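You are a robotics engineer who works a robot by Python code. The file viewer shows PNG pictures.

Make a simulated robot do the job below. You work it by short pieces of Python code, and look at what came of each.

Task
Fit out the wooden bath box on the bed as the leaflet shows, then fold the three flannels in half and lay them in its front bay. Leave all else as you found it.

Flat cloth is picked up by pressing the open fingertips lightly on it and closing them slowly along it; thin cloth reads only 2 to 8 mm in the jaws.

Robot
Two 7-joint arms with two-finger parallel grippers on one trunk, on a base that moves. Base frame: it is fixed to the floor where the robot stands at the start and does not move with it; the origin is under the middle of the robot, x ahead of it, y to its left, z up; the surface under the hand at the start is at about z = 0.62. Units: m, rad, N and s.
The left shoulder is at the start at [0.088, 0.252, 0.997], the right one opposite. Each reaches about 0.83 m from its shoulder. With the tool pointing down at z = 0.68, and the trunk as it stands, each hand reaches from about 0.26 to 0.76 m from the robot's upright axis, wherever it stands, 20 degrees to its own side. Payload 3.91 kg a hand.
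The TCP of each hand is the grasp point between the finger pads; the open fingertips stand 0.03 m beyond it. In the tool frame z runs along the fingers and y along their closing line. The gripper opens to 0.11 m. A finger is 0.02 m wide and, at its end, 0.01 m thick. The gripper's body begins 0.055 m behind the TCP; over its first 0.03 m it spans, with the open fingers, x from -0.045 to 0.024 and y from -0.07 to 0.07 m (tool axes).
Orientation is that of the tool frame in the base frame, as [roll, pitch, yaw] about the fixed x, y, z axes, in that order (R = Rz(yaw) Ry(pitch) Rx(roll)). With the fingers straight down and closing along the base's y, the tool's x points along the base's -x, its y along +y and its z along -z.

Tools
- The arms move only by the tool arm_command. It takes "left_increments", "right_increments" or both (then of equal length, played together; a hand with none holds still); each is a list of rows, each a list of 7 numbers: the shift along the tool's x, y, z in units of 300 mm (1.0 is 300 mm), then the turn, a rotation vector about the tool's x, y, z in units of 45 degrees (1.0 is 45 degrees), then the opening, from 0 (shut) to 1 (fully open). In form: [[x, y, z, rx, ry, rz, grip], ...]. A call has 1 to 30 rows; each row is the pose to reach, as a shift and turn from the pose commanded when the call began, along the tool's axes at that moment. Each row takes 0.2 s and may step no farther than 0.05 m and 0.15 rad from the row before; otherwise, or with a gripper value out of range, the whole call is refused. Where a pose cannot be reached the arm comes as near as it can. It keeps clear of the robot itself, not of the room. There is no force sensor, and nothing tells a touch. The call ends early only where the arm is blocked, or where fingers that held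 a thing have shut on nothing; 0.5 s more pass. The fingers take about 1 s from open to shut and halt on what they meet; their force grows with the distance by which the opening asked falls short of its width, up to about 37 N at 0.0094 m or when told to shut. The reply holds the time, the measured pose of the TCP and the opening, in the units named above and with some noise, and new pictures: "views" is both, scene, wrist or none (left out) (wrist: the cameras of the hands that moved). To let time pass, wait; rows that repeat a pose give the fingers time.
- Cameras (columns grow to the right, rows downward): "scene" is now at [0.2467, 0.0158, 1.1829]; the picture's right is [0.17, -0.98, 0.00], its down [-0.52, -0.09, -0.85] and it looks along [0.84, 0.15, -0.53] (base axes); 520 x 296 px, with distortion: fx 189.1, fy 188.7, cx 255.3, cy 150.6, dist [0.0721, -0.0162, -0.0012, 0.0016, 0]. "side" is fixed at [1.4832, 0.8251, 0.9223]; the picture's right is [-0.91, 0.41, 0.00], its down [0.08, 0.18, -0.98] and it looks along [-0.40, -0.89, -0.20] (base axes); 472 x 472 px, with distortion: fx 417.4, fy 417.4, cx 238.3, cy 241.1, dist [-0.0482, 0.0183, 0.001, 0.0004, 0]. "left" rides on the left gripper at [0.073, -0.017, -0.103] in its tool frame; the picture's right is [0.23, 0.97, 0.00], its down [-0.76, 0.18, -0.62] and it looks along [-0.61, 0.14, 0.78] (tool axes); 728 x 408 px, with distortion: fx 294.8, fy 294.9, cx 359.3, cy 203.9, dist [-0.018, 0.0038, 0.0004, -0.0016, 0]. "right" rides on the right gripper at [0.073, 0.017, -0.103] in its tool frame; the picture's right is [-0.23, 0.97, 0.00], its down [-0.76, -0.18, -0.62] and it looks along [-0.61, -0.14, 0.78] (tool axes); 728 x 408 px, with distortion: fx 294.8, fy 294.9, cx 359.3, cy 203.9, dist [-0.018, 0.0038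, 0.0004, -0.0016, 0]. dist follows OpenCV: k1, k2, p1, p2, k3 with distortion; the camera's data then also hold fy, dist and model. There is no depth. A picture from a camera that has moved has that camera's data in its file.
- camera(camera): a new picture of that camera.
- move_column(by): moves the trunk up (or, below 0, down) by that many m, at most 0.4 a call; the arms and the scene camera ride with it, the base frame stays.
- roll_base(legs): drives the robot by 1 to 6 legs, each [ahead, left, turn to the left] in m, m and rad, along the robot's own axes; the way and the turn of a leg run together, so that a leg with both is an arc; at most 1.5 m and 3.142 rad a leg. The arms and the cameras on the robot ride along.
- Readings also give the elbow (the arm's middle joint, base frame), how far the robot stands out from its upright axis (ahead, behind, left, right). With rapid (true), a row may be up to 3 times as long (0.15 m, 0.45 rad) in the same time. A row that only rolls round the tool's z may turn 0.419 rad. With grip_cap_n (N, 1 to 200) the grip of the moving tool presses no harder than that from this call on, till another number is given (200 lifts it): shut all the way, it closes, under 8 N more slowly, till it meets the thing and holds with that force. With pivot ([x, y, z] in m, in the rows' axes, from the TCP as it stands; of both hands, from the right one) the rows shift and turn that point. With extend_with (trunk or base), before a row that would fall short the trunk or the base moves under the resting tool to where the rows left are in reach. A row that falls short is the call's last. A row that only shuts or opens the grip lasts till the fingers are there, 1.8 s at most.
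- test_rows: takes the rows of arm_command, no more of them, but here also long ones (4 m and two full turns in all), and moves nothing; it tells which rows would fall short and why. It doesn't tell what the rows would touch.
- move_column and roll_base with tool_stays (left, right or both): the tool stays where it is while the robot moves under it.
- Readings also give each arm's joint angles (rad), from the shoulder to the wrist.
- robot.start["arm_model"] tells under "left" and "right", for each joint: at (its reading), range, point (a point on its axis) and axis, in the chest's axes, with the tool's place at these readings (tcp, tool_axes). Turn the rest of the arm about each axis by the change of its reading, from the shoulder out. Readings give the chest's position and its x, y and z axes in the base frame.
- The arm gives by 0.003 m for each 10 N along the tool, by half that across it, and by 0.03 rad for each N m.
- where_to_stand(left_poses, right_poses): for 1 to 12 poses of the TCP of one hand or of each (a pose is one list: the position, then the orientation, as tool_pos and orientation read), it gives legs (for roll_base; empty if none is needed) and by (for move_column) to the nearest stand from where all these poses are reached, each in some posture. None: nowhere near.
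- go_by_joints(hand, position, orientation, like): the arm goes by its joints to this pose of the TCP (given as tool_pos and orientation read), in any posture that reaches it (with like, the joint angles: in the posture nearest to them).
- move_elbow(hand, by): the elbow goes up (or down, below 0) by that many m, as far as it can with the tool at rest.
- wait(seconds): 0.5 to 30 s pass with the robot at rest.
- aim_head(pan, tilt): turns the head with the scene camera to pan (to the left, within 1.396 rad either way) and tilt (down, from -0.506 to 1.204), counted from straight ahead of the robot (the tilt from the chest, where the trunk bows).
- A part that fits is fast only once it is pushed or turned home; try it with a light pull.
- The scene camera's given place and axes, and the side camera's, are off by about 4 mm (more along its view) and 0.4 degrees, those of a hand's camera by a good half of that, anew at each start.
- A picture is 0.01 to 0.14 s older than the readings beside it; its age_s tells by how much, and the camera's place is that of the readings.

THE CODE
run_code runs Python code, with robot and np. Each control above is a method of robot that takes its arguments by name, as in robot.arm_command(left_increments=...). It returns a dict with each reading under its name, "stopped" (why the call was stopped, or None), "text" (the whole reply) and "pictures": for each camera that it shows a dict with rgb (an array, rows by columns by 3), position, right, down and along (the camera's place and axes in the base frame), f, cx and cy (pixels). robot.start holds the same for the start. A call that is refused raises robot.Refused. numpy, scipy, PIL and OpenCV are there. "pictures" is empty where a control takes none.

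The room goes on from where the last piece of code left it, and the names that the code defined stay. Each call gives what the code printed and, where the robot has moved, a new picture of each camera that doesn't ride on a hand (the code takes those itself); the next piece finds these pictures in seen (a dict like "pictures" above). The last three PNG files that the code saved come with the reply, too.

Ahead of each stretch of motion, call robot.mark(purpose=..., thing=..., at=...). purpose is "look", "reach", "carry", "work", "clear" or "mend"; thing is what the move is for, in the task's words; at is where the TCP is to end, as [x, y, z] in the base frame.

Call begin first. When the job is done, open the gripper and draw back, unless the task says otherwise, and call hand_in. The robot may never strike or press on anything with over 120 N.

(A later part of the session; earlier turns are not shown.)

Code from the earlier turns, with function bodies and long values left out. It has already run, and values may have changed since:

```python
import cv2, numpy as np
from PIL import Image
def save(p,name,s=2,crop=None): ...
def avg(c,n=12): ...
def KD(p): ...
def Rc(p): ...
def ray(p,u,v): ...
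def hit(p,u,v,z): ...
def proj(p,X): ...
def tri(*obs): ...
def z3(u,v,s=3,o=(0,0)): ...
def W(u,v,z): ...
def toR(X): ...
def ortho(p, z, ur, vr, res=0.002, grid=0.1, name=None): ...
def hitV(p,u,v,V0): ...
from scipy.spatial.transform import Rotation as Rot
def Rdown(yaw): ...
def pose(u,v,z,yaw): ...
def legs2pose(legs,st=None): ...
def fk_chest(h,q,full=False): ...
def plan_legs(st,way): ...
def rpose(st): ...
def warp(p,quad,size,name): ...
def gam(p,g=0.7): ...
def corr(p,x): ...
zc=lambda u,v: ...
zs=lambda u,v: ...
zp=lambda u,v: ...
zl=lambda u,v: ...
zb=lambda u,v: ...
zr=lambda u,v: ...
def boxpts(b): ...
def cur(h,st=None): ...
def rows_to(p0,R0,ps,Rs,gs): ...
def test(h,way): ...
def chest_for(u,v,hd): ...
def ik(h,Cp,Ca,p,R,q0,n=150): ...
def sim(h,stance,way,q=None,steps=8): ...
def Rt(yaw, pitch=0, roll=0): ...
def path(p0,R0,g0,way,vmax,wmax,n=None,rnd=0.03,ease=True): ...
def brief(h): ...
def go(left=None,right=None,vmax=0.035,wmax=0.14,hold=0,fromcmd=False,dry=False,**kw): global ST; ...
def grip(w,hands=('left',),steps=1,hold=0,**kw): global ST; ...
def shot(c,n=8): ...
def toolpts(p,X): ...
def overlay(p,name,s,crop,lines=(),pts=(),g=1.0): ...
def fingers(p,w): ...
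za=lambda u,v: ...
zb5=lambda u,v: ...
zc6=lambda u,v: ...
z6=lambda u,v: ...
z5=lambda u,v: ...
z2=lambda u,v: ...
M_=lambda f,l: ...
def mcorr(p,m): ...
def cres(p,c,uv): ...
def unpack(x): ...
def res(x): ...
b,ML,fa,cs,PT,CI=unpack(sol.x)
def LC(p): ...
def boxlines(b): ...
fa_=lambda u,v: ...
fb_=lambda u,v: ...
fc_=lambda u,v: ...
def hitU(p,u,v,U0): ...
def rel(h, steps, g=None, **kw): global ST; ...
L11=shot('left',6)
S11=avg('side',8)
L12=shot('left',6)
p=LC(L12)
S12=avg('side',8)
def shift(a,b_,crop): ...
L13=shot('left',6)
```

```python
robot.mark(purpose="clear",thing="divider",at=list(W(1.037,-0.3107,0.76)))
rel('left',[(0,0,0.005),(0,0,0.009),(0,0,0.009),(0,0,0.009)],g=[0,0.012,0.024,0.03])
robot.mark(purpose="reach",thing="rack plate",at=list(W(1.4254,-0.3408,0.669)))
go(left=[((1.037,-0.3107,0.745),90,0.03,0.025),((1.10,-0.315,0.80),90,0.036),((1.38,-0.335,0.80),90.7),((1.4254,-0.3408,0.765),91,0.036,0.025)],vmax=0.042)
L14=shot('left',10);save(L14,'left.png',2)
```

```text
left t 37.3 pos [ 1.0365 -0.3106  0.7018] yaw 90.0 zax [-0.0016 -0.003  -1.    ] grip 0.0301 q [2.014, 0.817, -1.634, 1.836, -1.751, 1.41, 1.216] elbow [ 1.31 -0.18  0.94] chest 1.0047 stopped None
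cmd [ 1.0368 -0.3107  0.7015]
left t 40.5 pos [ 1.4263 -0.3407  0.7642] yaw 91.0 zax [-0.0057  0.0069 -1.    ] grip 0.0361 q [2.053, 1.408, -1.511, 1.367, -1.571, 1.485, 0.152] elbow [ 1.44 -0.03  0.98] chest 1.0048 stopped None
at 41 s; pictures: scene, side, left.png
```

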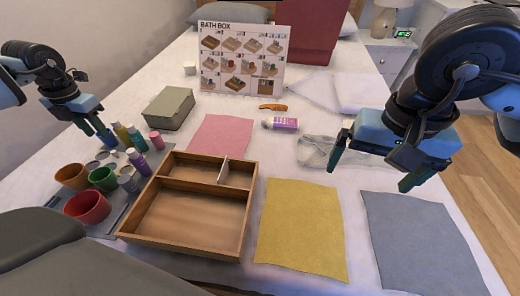

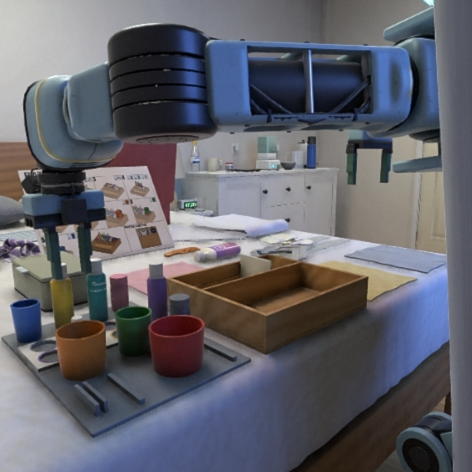

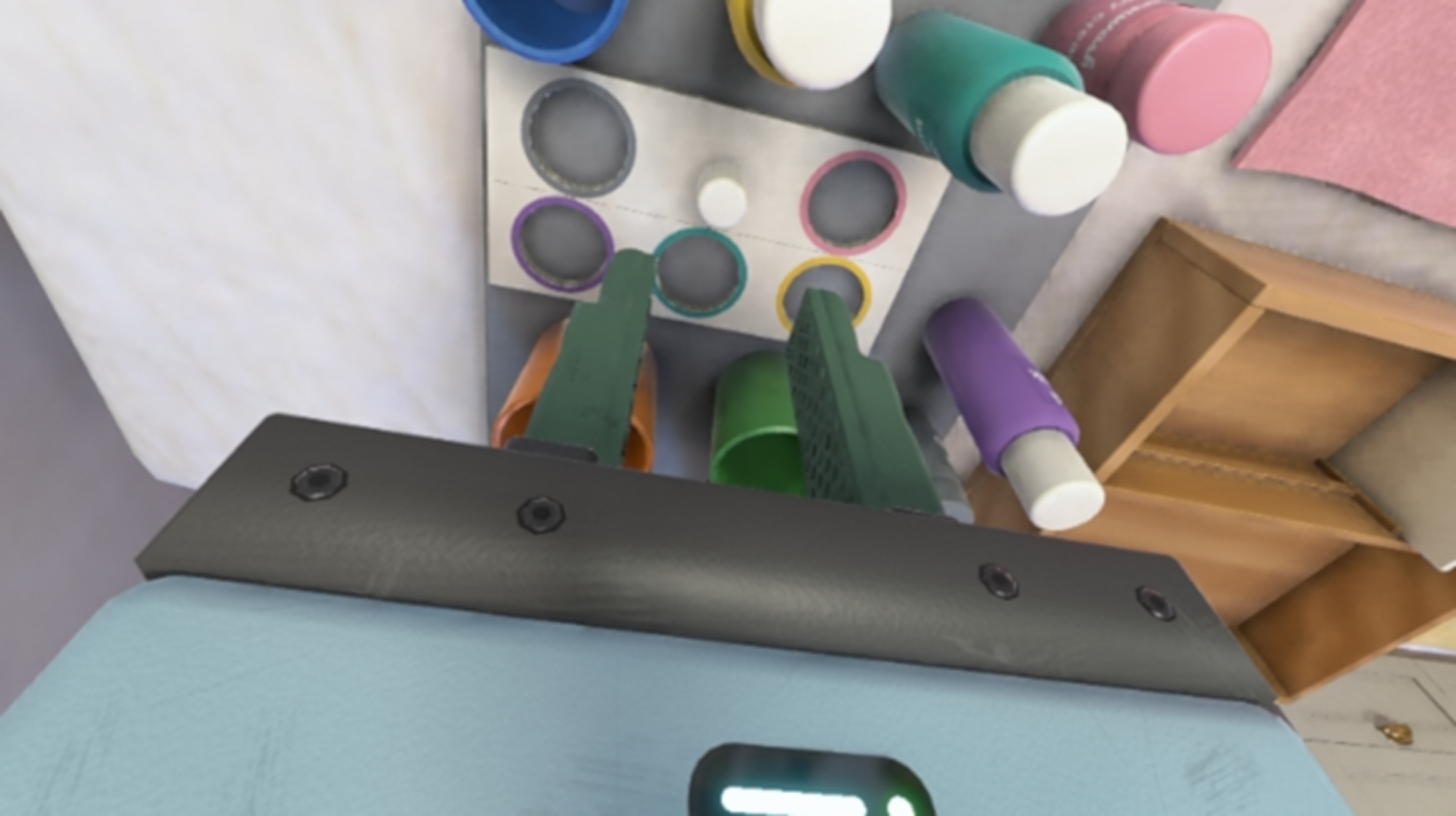

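```python
p=LC(L14)
ortho(p,0.630,(1.31,1.54),(-0.39,-0.25),0.00016,grid=0.01,name='a.png')
ortho(p,0.662,(1.39,1.46),(-0.37,-0.31),0.0001,grid=0.01,name='b.png');
for n,uv,z in [('teal',(1068,152),0.738),('purple',(1067,503),0.738),('pink',(1203,83),0.6935),('knob',(722,202),0.662)]:print(n,toR(hit(p,*z2(*uv),z)))
print('purple tri',[toR(x) if i==0 else x for i,x in enumerate(tri((p,*z2(1067,503)),(cs['S'],*zp(935,113))))])
```

```text
teal [ 1.3657 -0.3953  0.738 ]
purple [ 1.2996 -0.2992  0.738 ]
pink [ 1.3132 -0.4143  0.6935]
knob [ 1.4262 -0.3409  0.662 ]
purple tri [array([ 1.2977, -0.2979,  0.7371]), [0.0005, 0.0005]]
at 41 s; pictures: a.png, b.png
```

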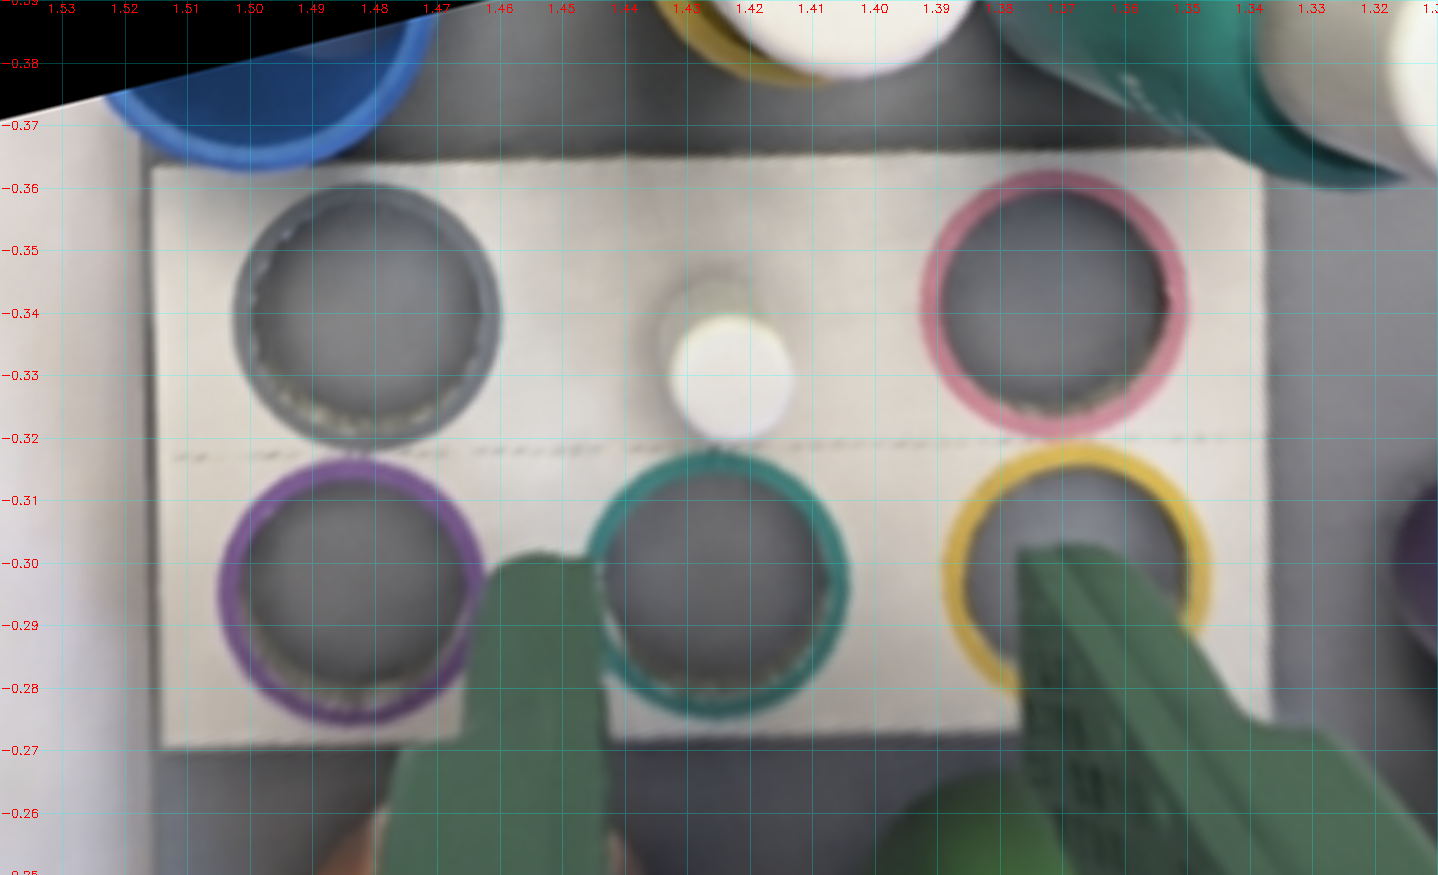

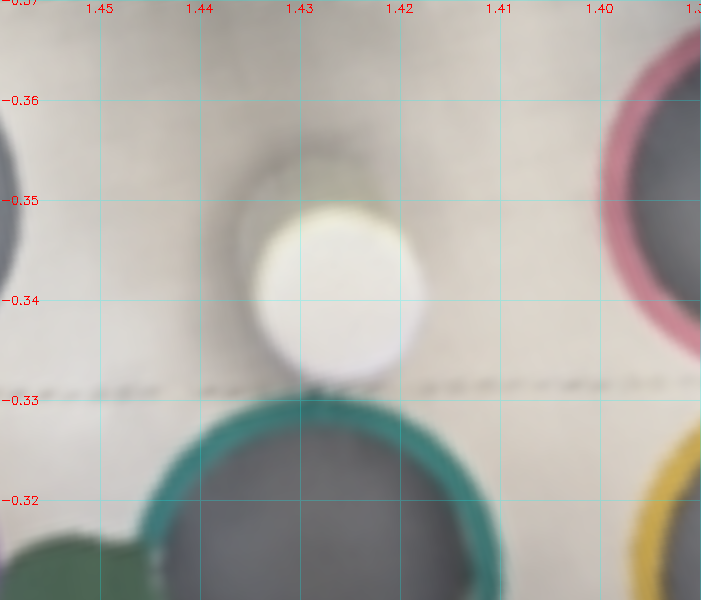

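```python
go(left=[((1.4262,-0.3405,0.72),91,0.034,0.025),((1.4262,-0.3405,0.668),91,0.032,0.018)])
grip(0.0,grip_cap_n=30)
L15=shot('left',8);save(L15,'left.png',2)
```

```text
left t 42.1 pos [ 1.4266 -0.3411  0.668 ] yaw 90.9 zax [ 0.0076  0.0001 -1.    ] grip 0.0331 q [1.941, 1.344, -1.669, 1.29, -1.534, 1.216, 0.138] elbow [ 1.43 -0.05  0.96] chest 1.0046 stopped None
left t 43.1 pos [ 1.4266 -0.3411  0.6681] yaw 90.9 zax [ 0.0056 -0.0019 -1.    ] grip 0.0166 q [1.941, 1.344, -1.669, 1.29, -1.534, 1.216, 0.138] elbow [ 1.43 -0.05  0.96] chest 1.0046 stopped None
at 43 s; pictures: scene, side, left.png
```

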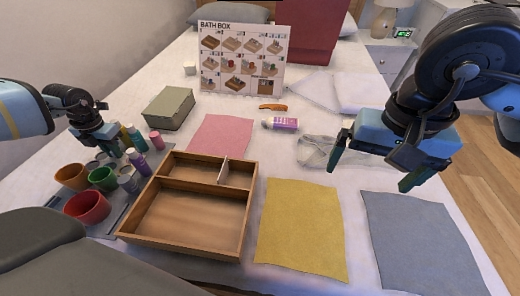

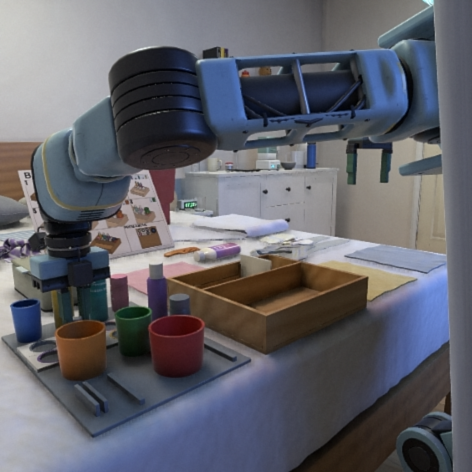

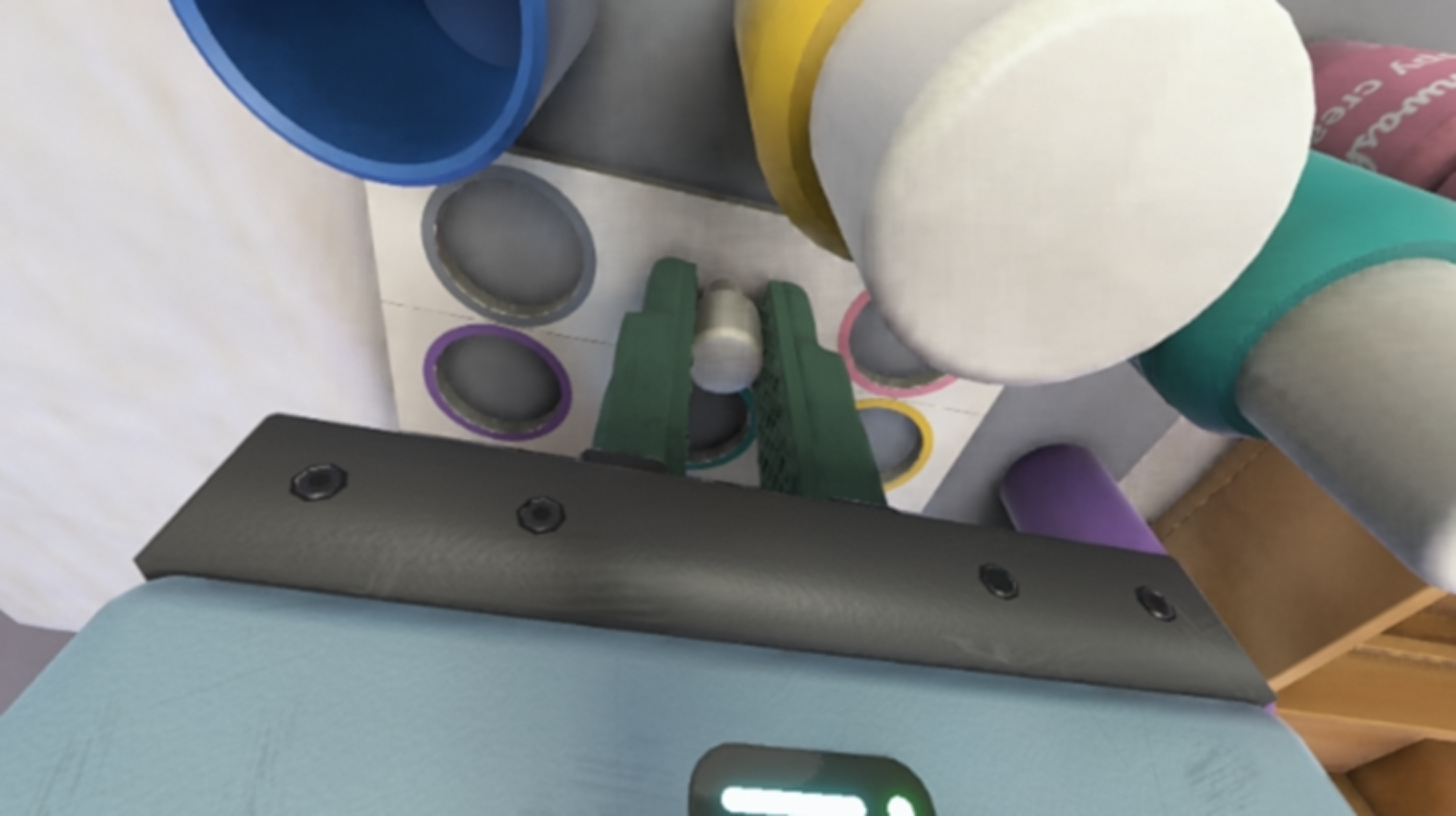

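```python
robot.mark(purpose="carry",thing="rack plate",at=list(W(1.1348,-0.2887,0.695)))
go(left=[((1.4266,-0.3411,0.70),90.9,None,0.018),((1.4266,-0.3411,0.76),90.9,None,0.03),((1.42,-0.338,0.808),90)])
L16=shot('left',8)
go(left=[((1.28,-0.30,0.812),0),((1.145,-0.289,0.795),-84),((1.1348,-0.2887,0.737),-90,None,0.025)],wmax=0.146)
L17=shot('left',10);save(L16,'a.png',2);save(L17,'left.png',2)
```

```text
left t 44.9 pos [ 1.4195 -0.3378  0.8087] yaw 90.2 zax [-0.0036  0.002  -1.    ] grip 0.0166 q [2.138, 1.428, -1.478, 1.415, -1.581, 1.599, 0.169] elbow [ 1.44 -0.03  0.99] chest 1.0046 stopped None
TEST 25 left hand would fall short: row 25 (row 25: joint 6, 7 at its end (1 is at the shoulder); short by 0.002 m and 1.012 rad; another posture of the arm reaches the last pose; with extend_with the robot looks for a place from which the rows are in reach)
Traceback (most recent call last):
  File "code38", line 5, in <module>
    go(left=[((1.28,-0.30,0.812),0),((1.145,-0.289,0.795),-84),((1.1348,-0.2887,0.737),-90,None,0.025)],wmax=0.146)
    ~~^^^^^^^^^^^^^^^^^^^^^^^^^^^^^^^^^^^^^^^^^^^^^^^^^^^^^^^^^^^^^^^^^^^^^^^^^^^^^^^^^^^^^^^^^^^^^^^^^^^^^^^^^^^^^
  File "code20", line 48, in go
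    raise RuntimeError('not in reach')
RuntimeError: not in reach
at 45 s; pictures: scene, side
```

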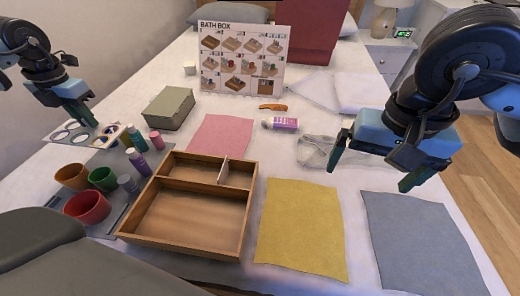

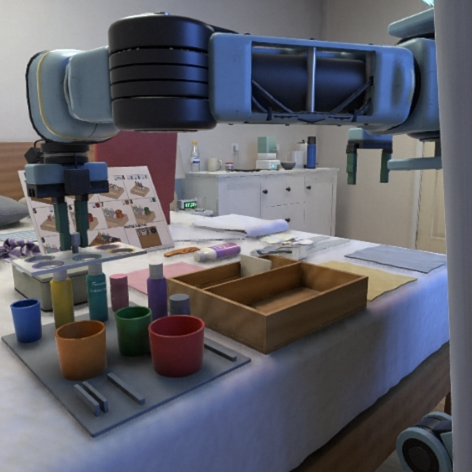

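```python
def rows_to(p0,R0,ps,Rs,gs):
    rows=[];last=np.zeros(3)
    for p,R,g in zip(ps,Rs,gs):
        rv=Rot.from_matrix(R0.T@R).as_rotvec();n=np.linalg.norm(rv)
        if n>1:
            alt=rv*(n-2*np.pi)/n
            if np.linalg.norm(alt-last)<np.linalg.norm(rv-last):rv=alt
        last=rv
        rows.append([float(x) for x in list(R0.T@(p-p0)/0.3)+list(rv/(np.pi/4))+[g]])
    return rows
go(left=[((1.28,-0.30,0.812),0),((1.145,-0.289,0.795),-84),((1.1348,-0.2887,0.737),-89.6,None,0.025)],wmax=0.146)
L17=shot('left',10);save(L16,'a.png',2);save(L17,'left.png',2)
```

```text
left t 50.4 pos [ 1.1358 -0.2879  0.7355] yaw -89.9 zax [ 0.0016 -0.002  -1.    ] grip 0.0166 q [2.073, 1.122, -1.623, 2.002, -1.695, 1.443, -2.072] elbow [ 1.39 -0.11  0.97] chest 1.0036 stopped None
at 50 s; pictures: scene, side, a.png, left.png
```

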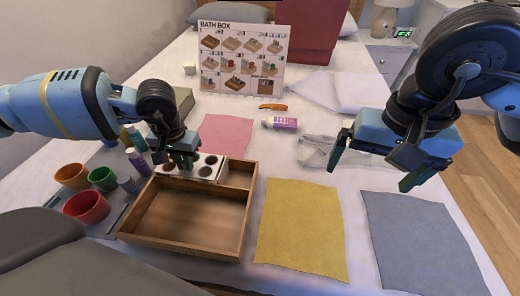

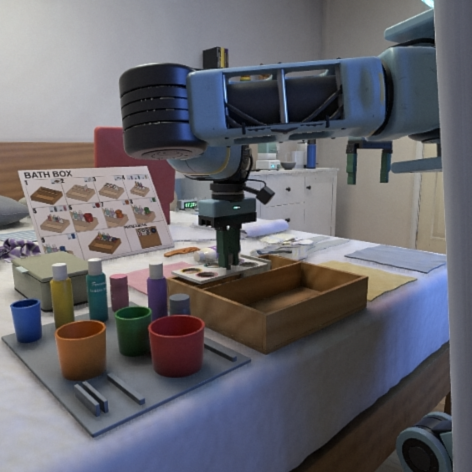

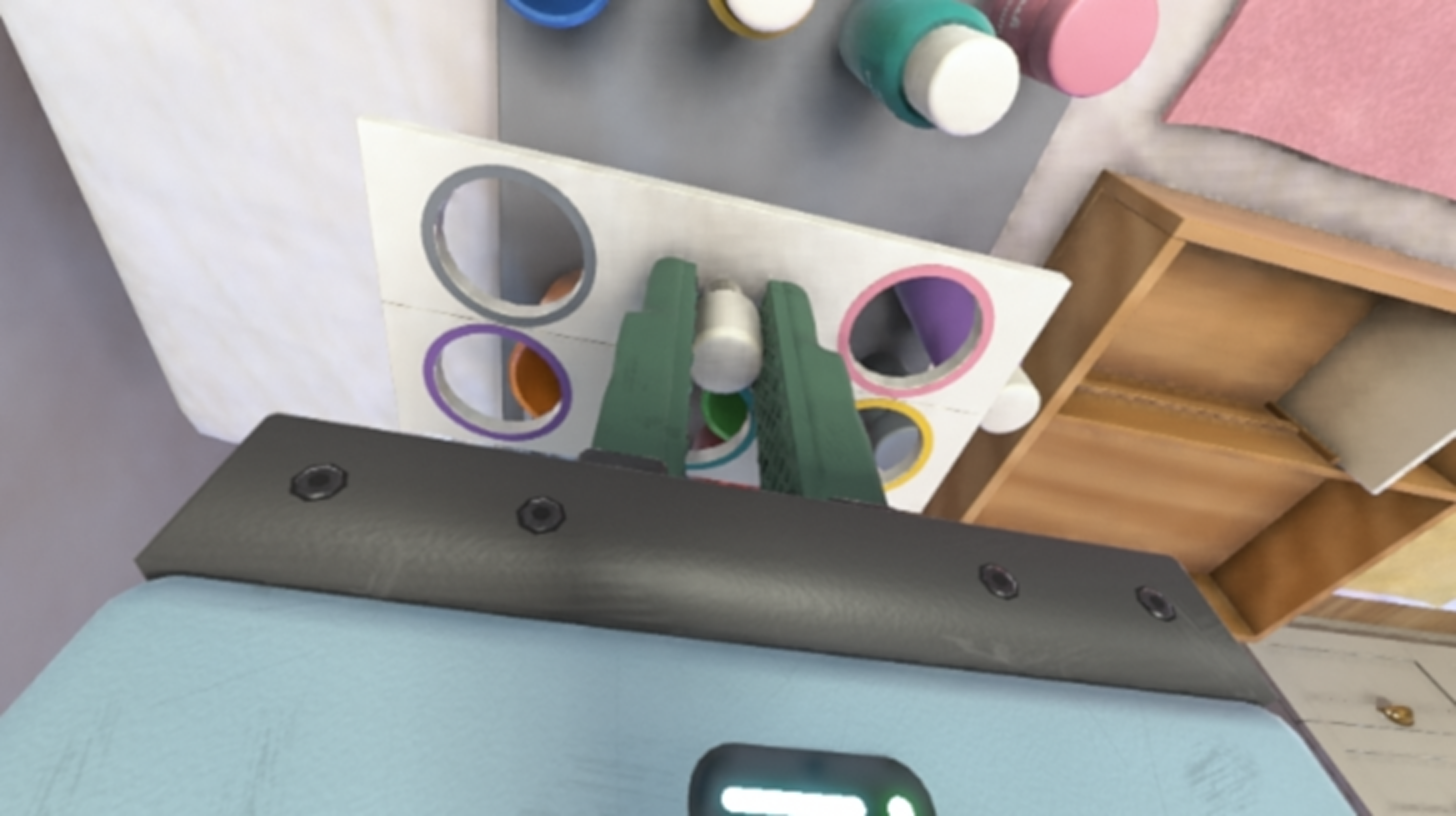

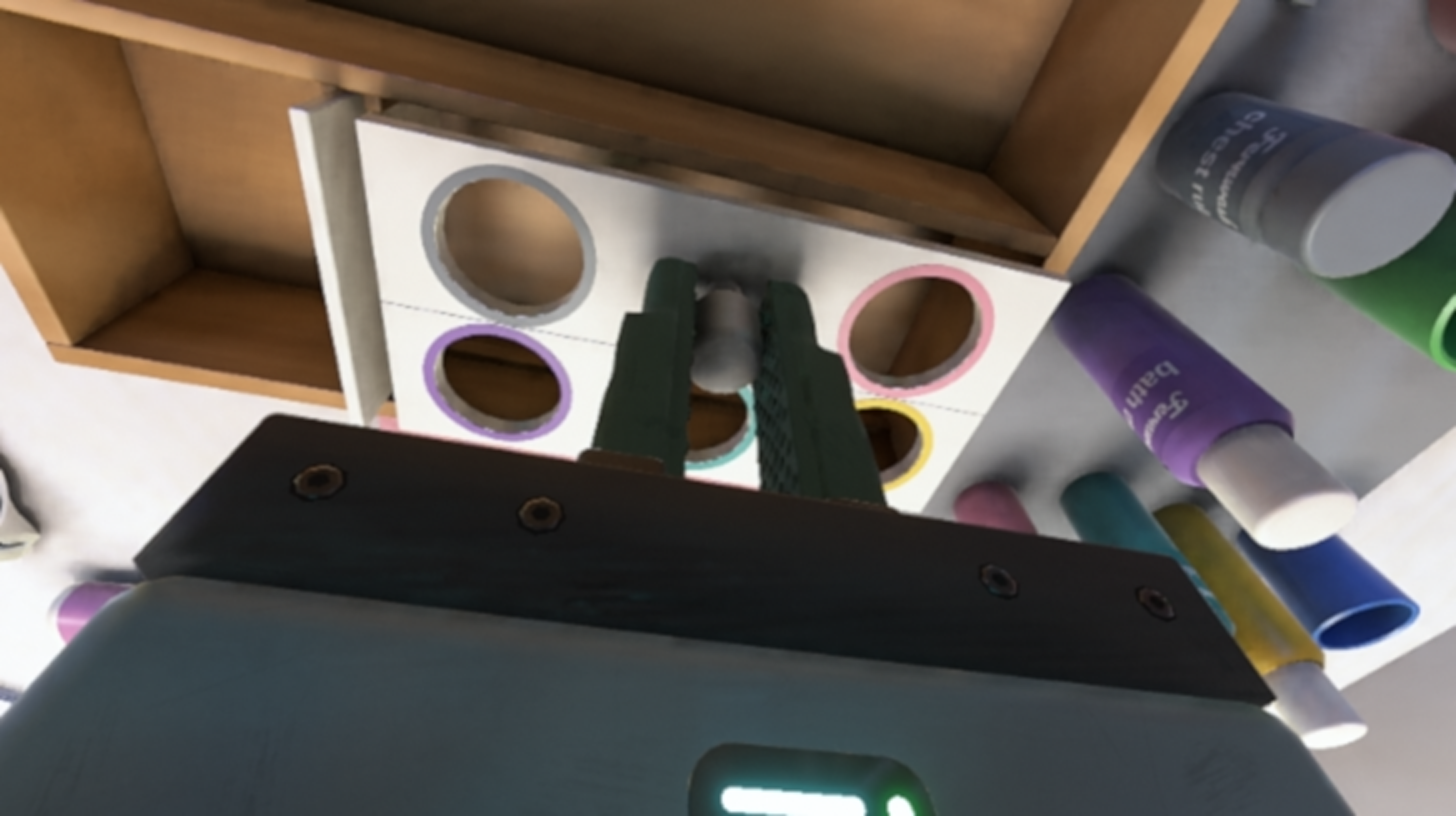

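```python
p=LC(L17);p['rgb']=gam(L17,0.75)
tz=L17['tool'][0][2]
ortho(p,0.6812,(0.925,1.245),(-0.38,-0.245),0.0002,grid=0.01,name='a.png')
ortho(p,tz-0.038,(0.925,1.245),(-0.38,-0.245),0.0002,grid=0.01,name='b.png');
```

```text
at 50 s; pictures: a.png, b.png
```

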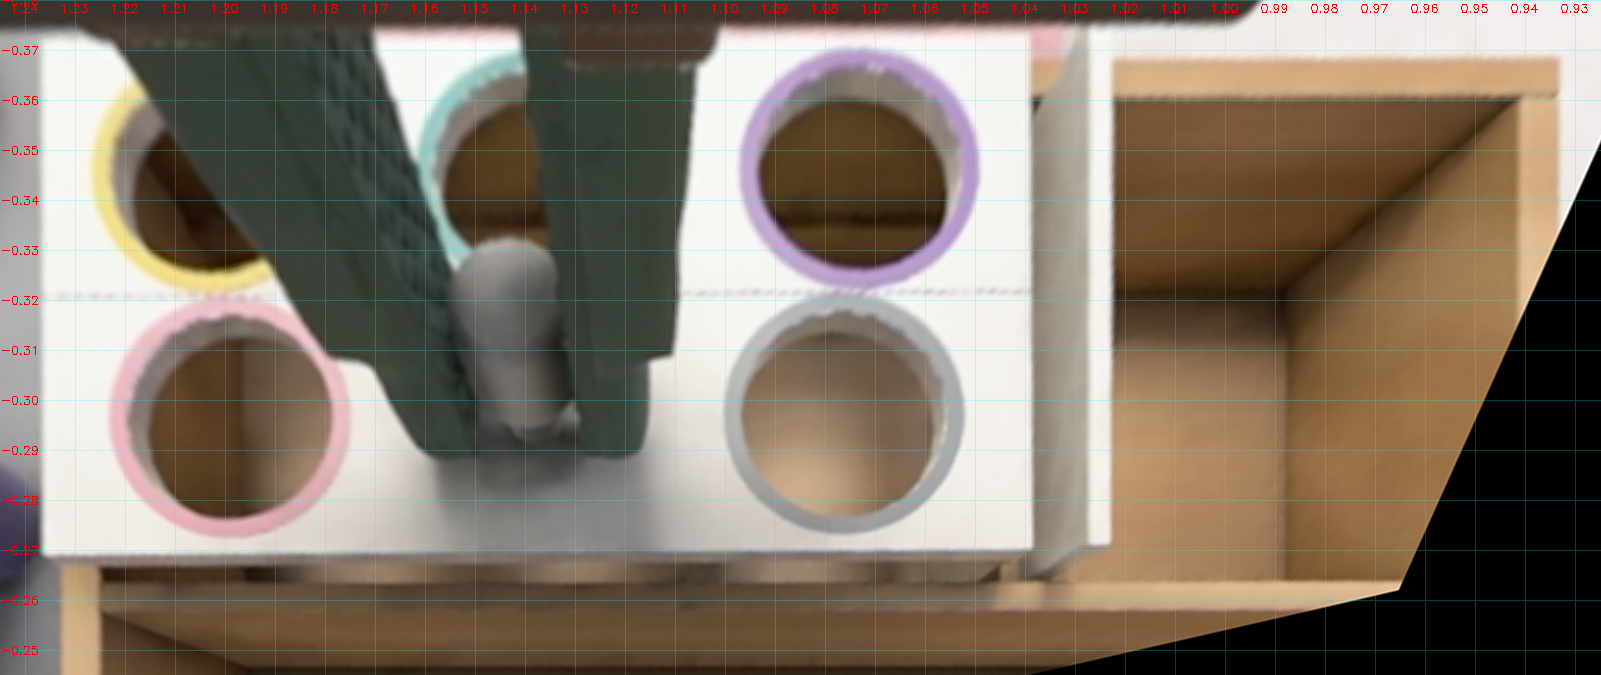

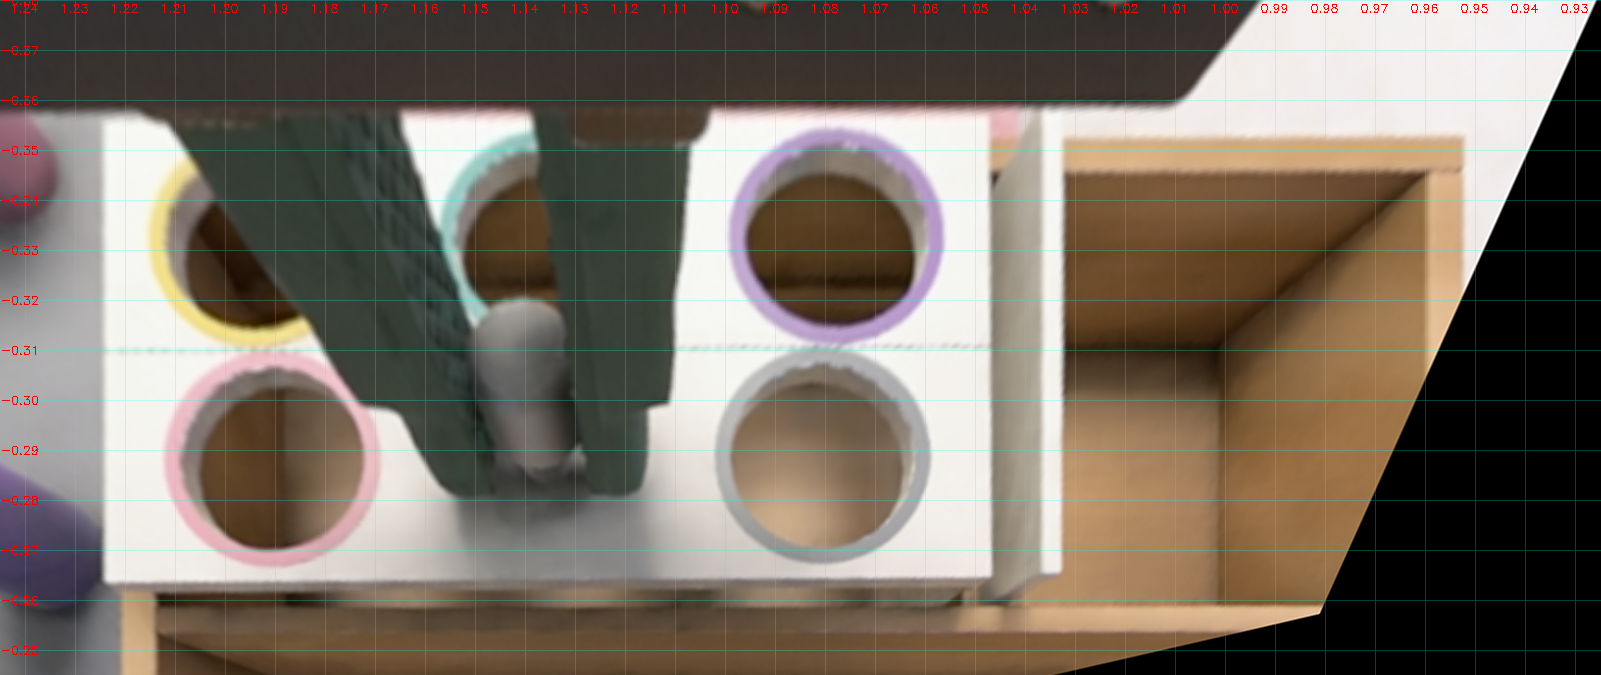

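```python
d=(-0.0021,-0.0008)
rel('left',[(*d,-0.002,-0.23),(*d,-0.004,-0.23),(*d,-0.007,-0.23),(*d,-0.010,-0.23),(*d,-0.013,-0.23),(*d,-0.017,-0.23),(*d,-0.021,-0.23)])
L18=shot('left',8);p=LC(L18);p['rgb']=gam(L18,0.75)
ortho(p,0.680,(0.925,1.245),(-0.38,-0.245),0.0002,grid=0.01,name='a.png');print(shift(L17,L18,(205,75,300,225)))
```

```text
left t 52.1 pos [ 1.1339 -0.2881  0.7222] yaw -89.7 zax [-0.0065 -0.009  -0.9999] grip 0.0167 q [2.042, 1.115, -1.627, 1.991, -1.721, 1.408, -2.07] elbow [ 1.39 -0.11  0.96] chest 1.0035 stopped None
cmd [ 1.1327 -0.2895  0.716 ]
(array([-3.4789,  4.5507], dtype=float32), 0.8984466742920488)
at 52 s; pictures: scene, side, a.png
```

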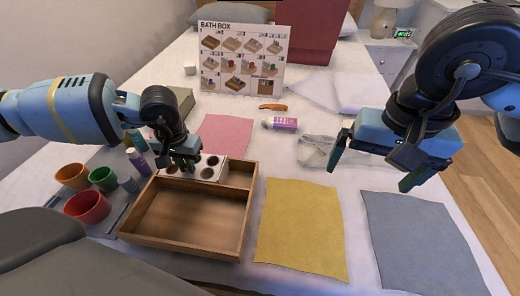

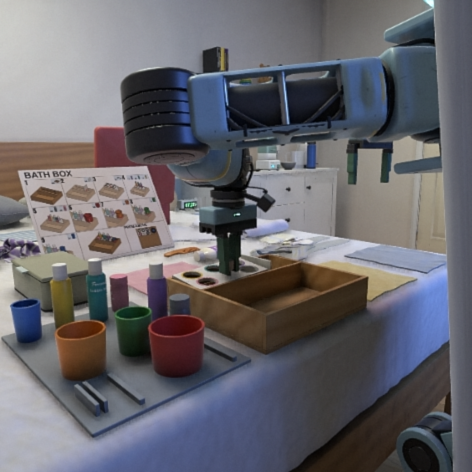

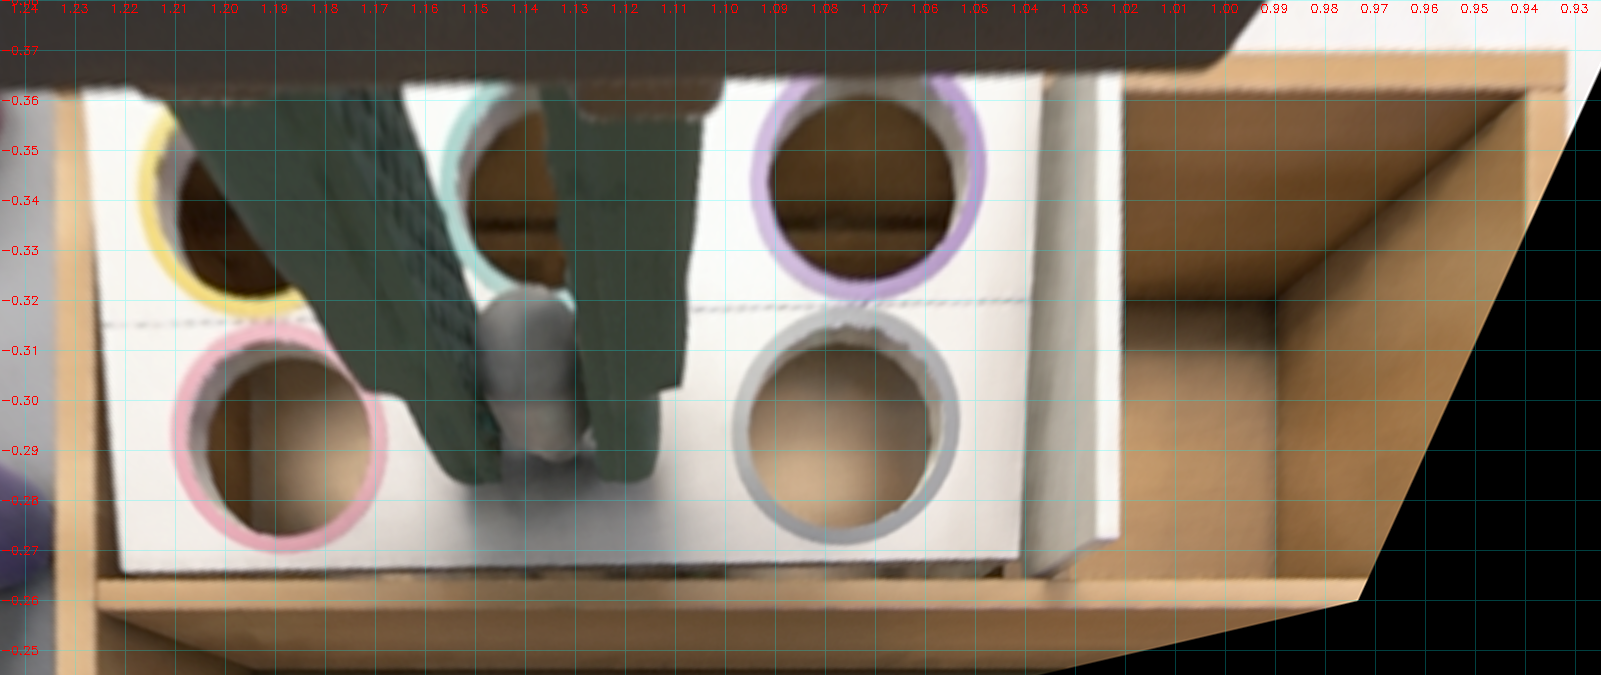

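```python
S18=avg('side',10);C18=avg('scene',10)
robot.mark(purpose="mend",thing="rack plate",at=list(W(1.1339,-0.2881,0.729)))
rel('left',[(0,0,0.005),(0,0,0.010),(0,0,0.014)])
L19=shot('left',10);S19=avg('side',10)
save(gam(L18),'a.png',4,(130,20,560,280));
Image.fromarray(np.vstack([cv2.resize(gam(s)[235:305,160:290],None,fx=10,fy=10,interpolation=cv2.INTER_CUBIC) for s in (S18,S19)])).save('b.png')
save(gam(L19),'c.png',4,(130,20,560,280))
```

```text
left t 53.2 pos [ 1.1328 -0.289   0.7281] yaw -89.8 zax [ 0.0016 -0.002  -1.    ] grip 0.0167 q [2.053, 1.11, -1.618, 1.993, -1.709, 1.435, -2.066] elbow [ 1.38 -0.12  0.96] chest 1.0036 stopped None
cmd [ 1.1327 -0.2895  0.73  ]
at 53 s; pictures: scene, side, a.png, b.png, c.png
```

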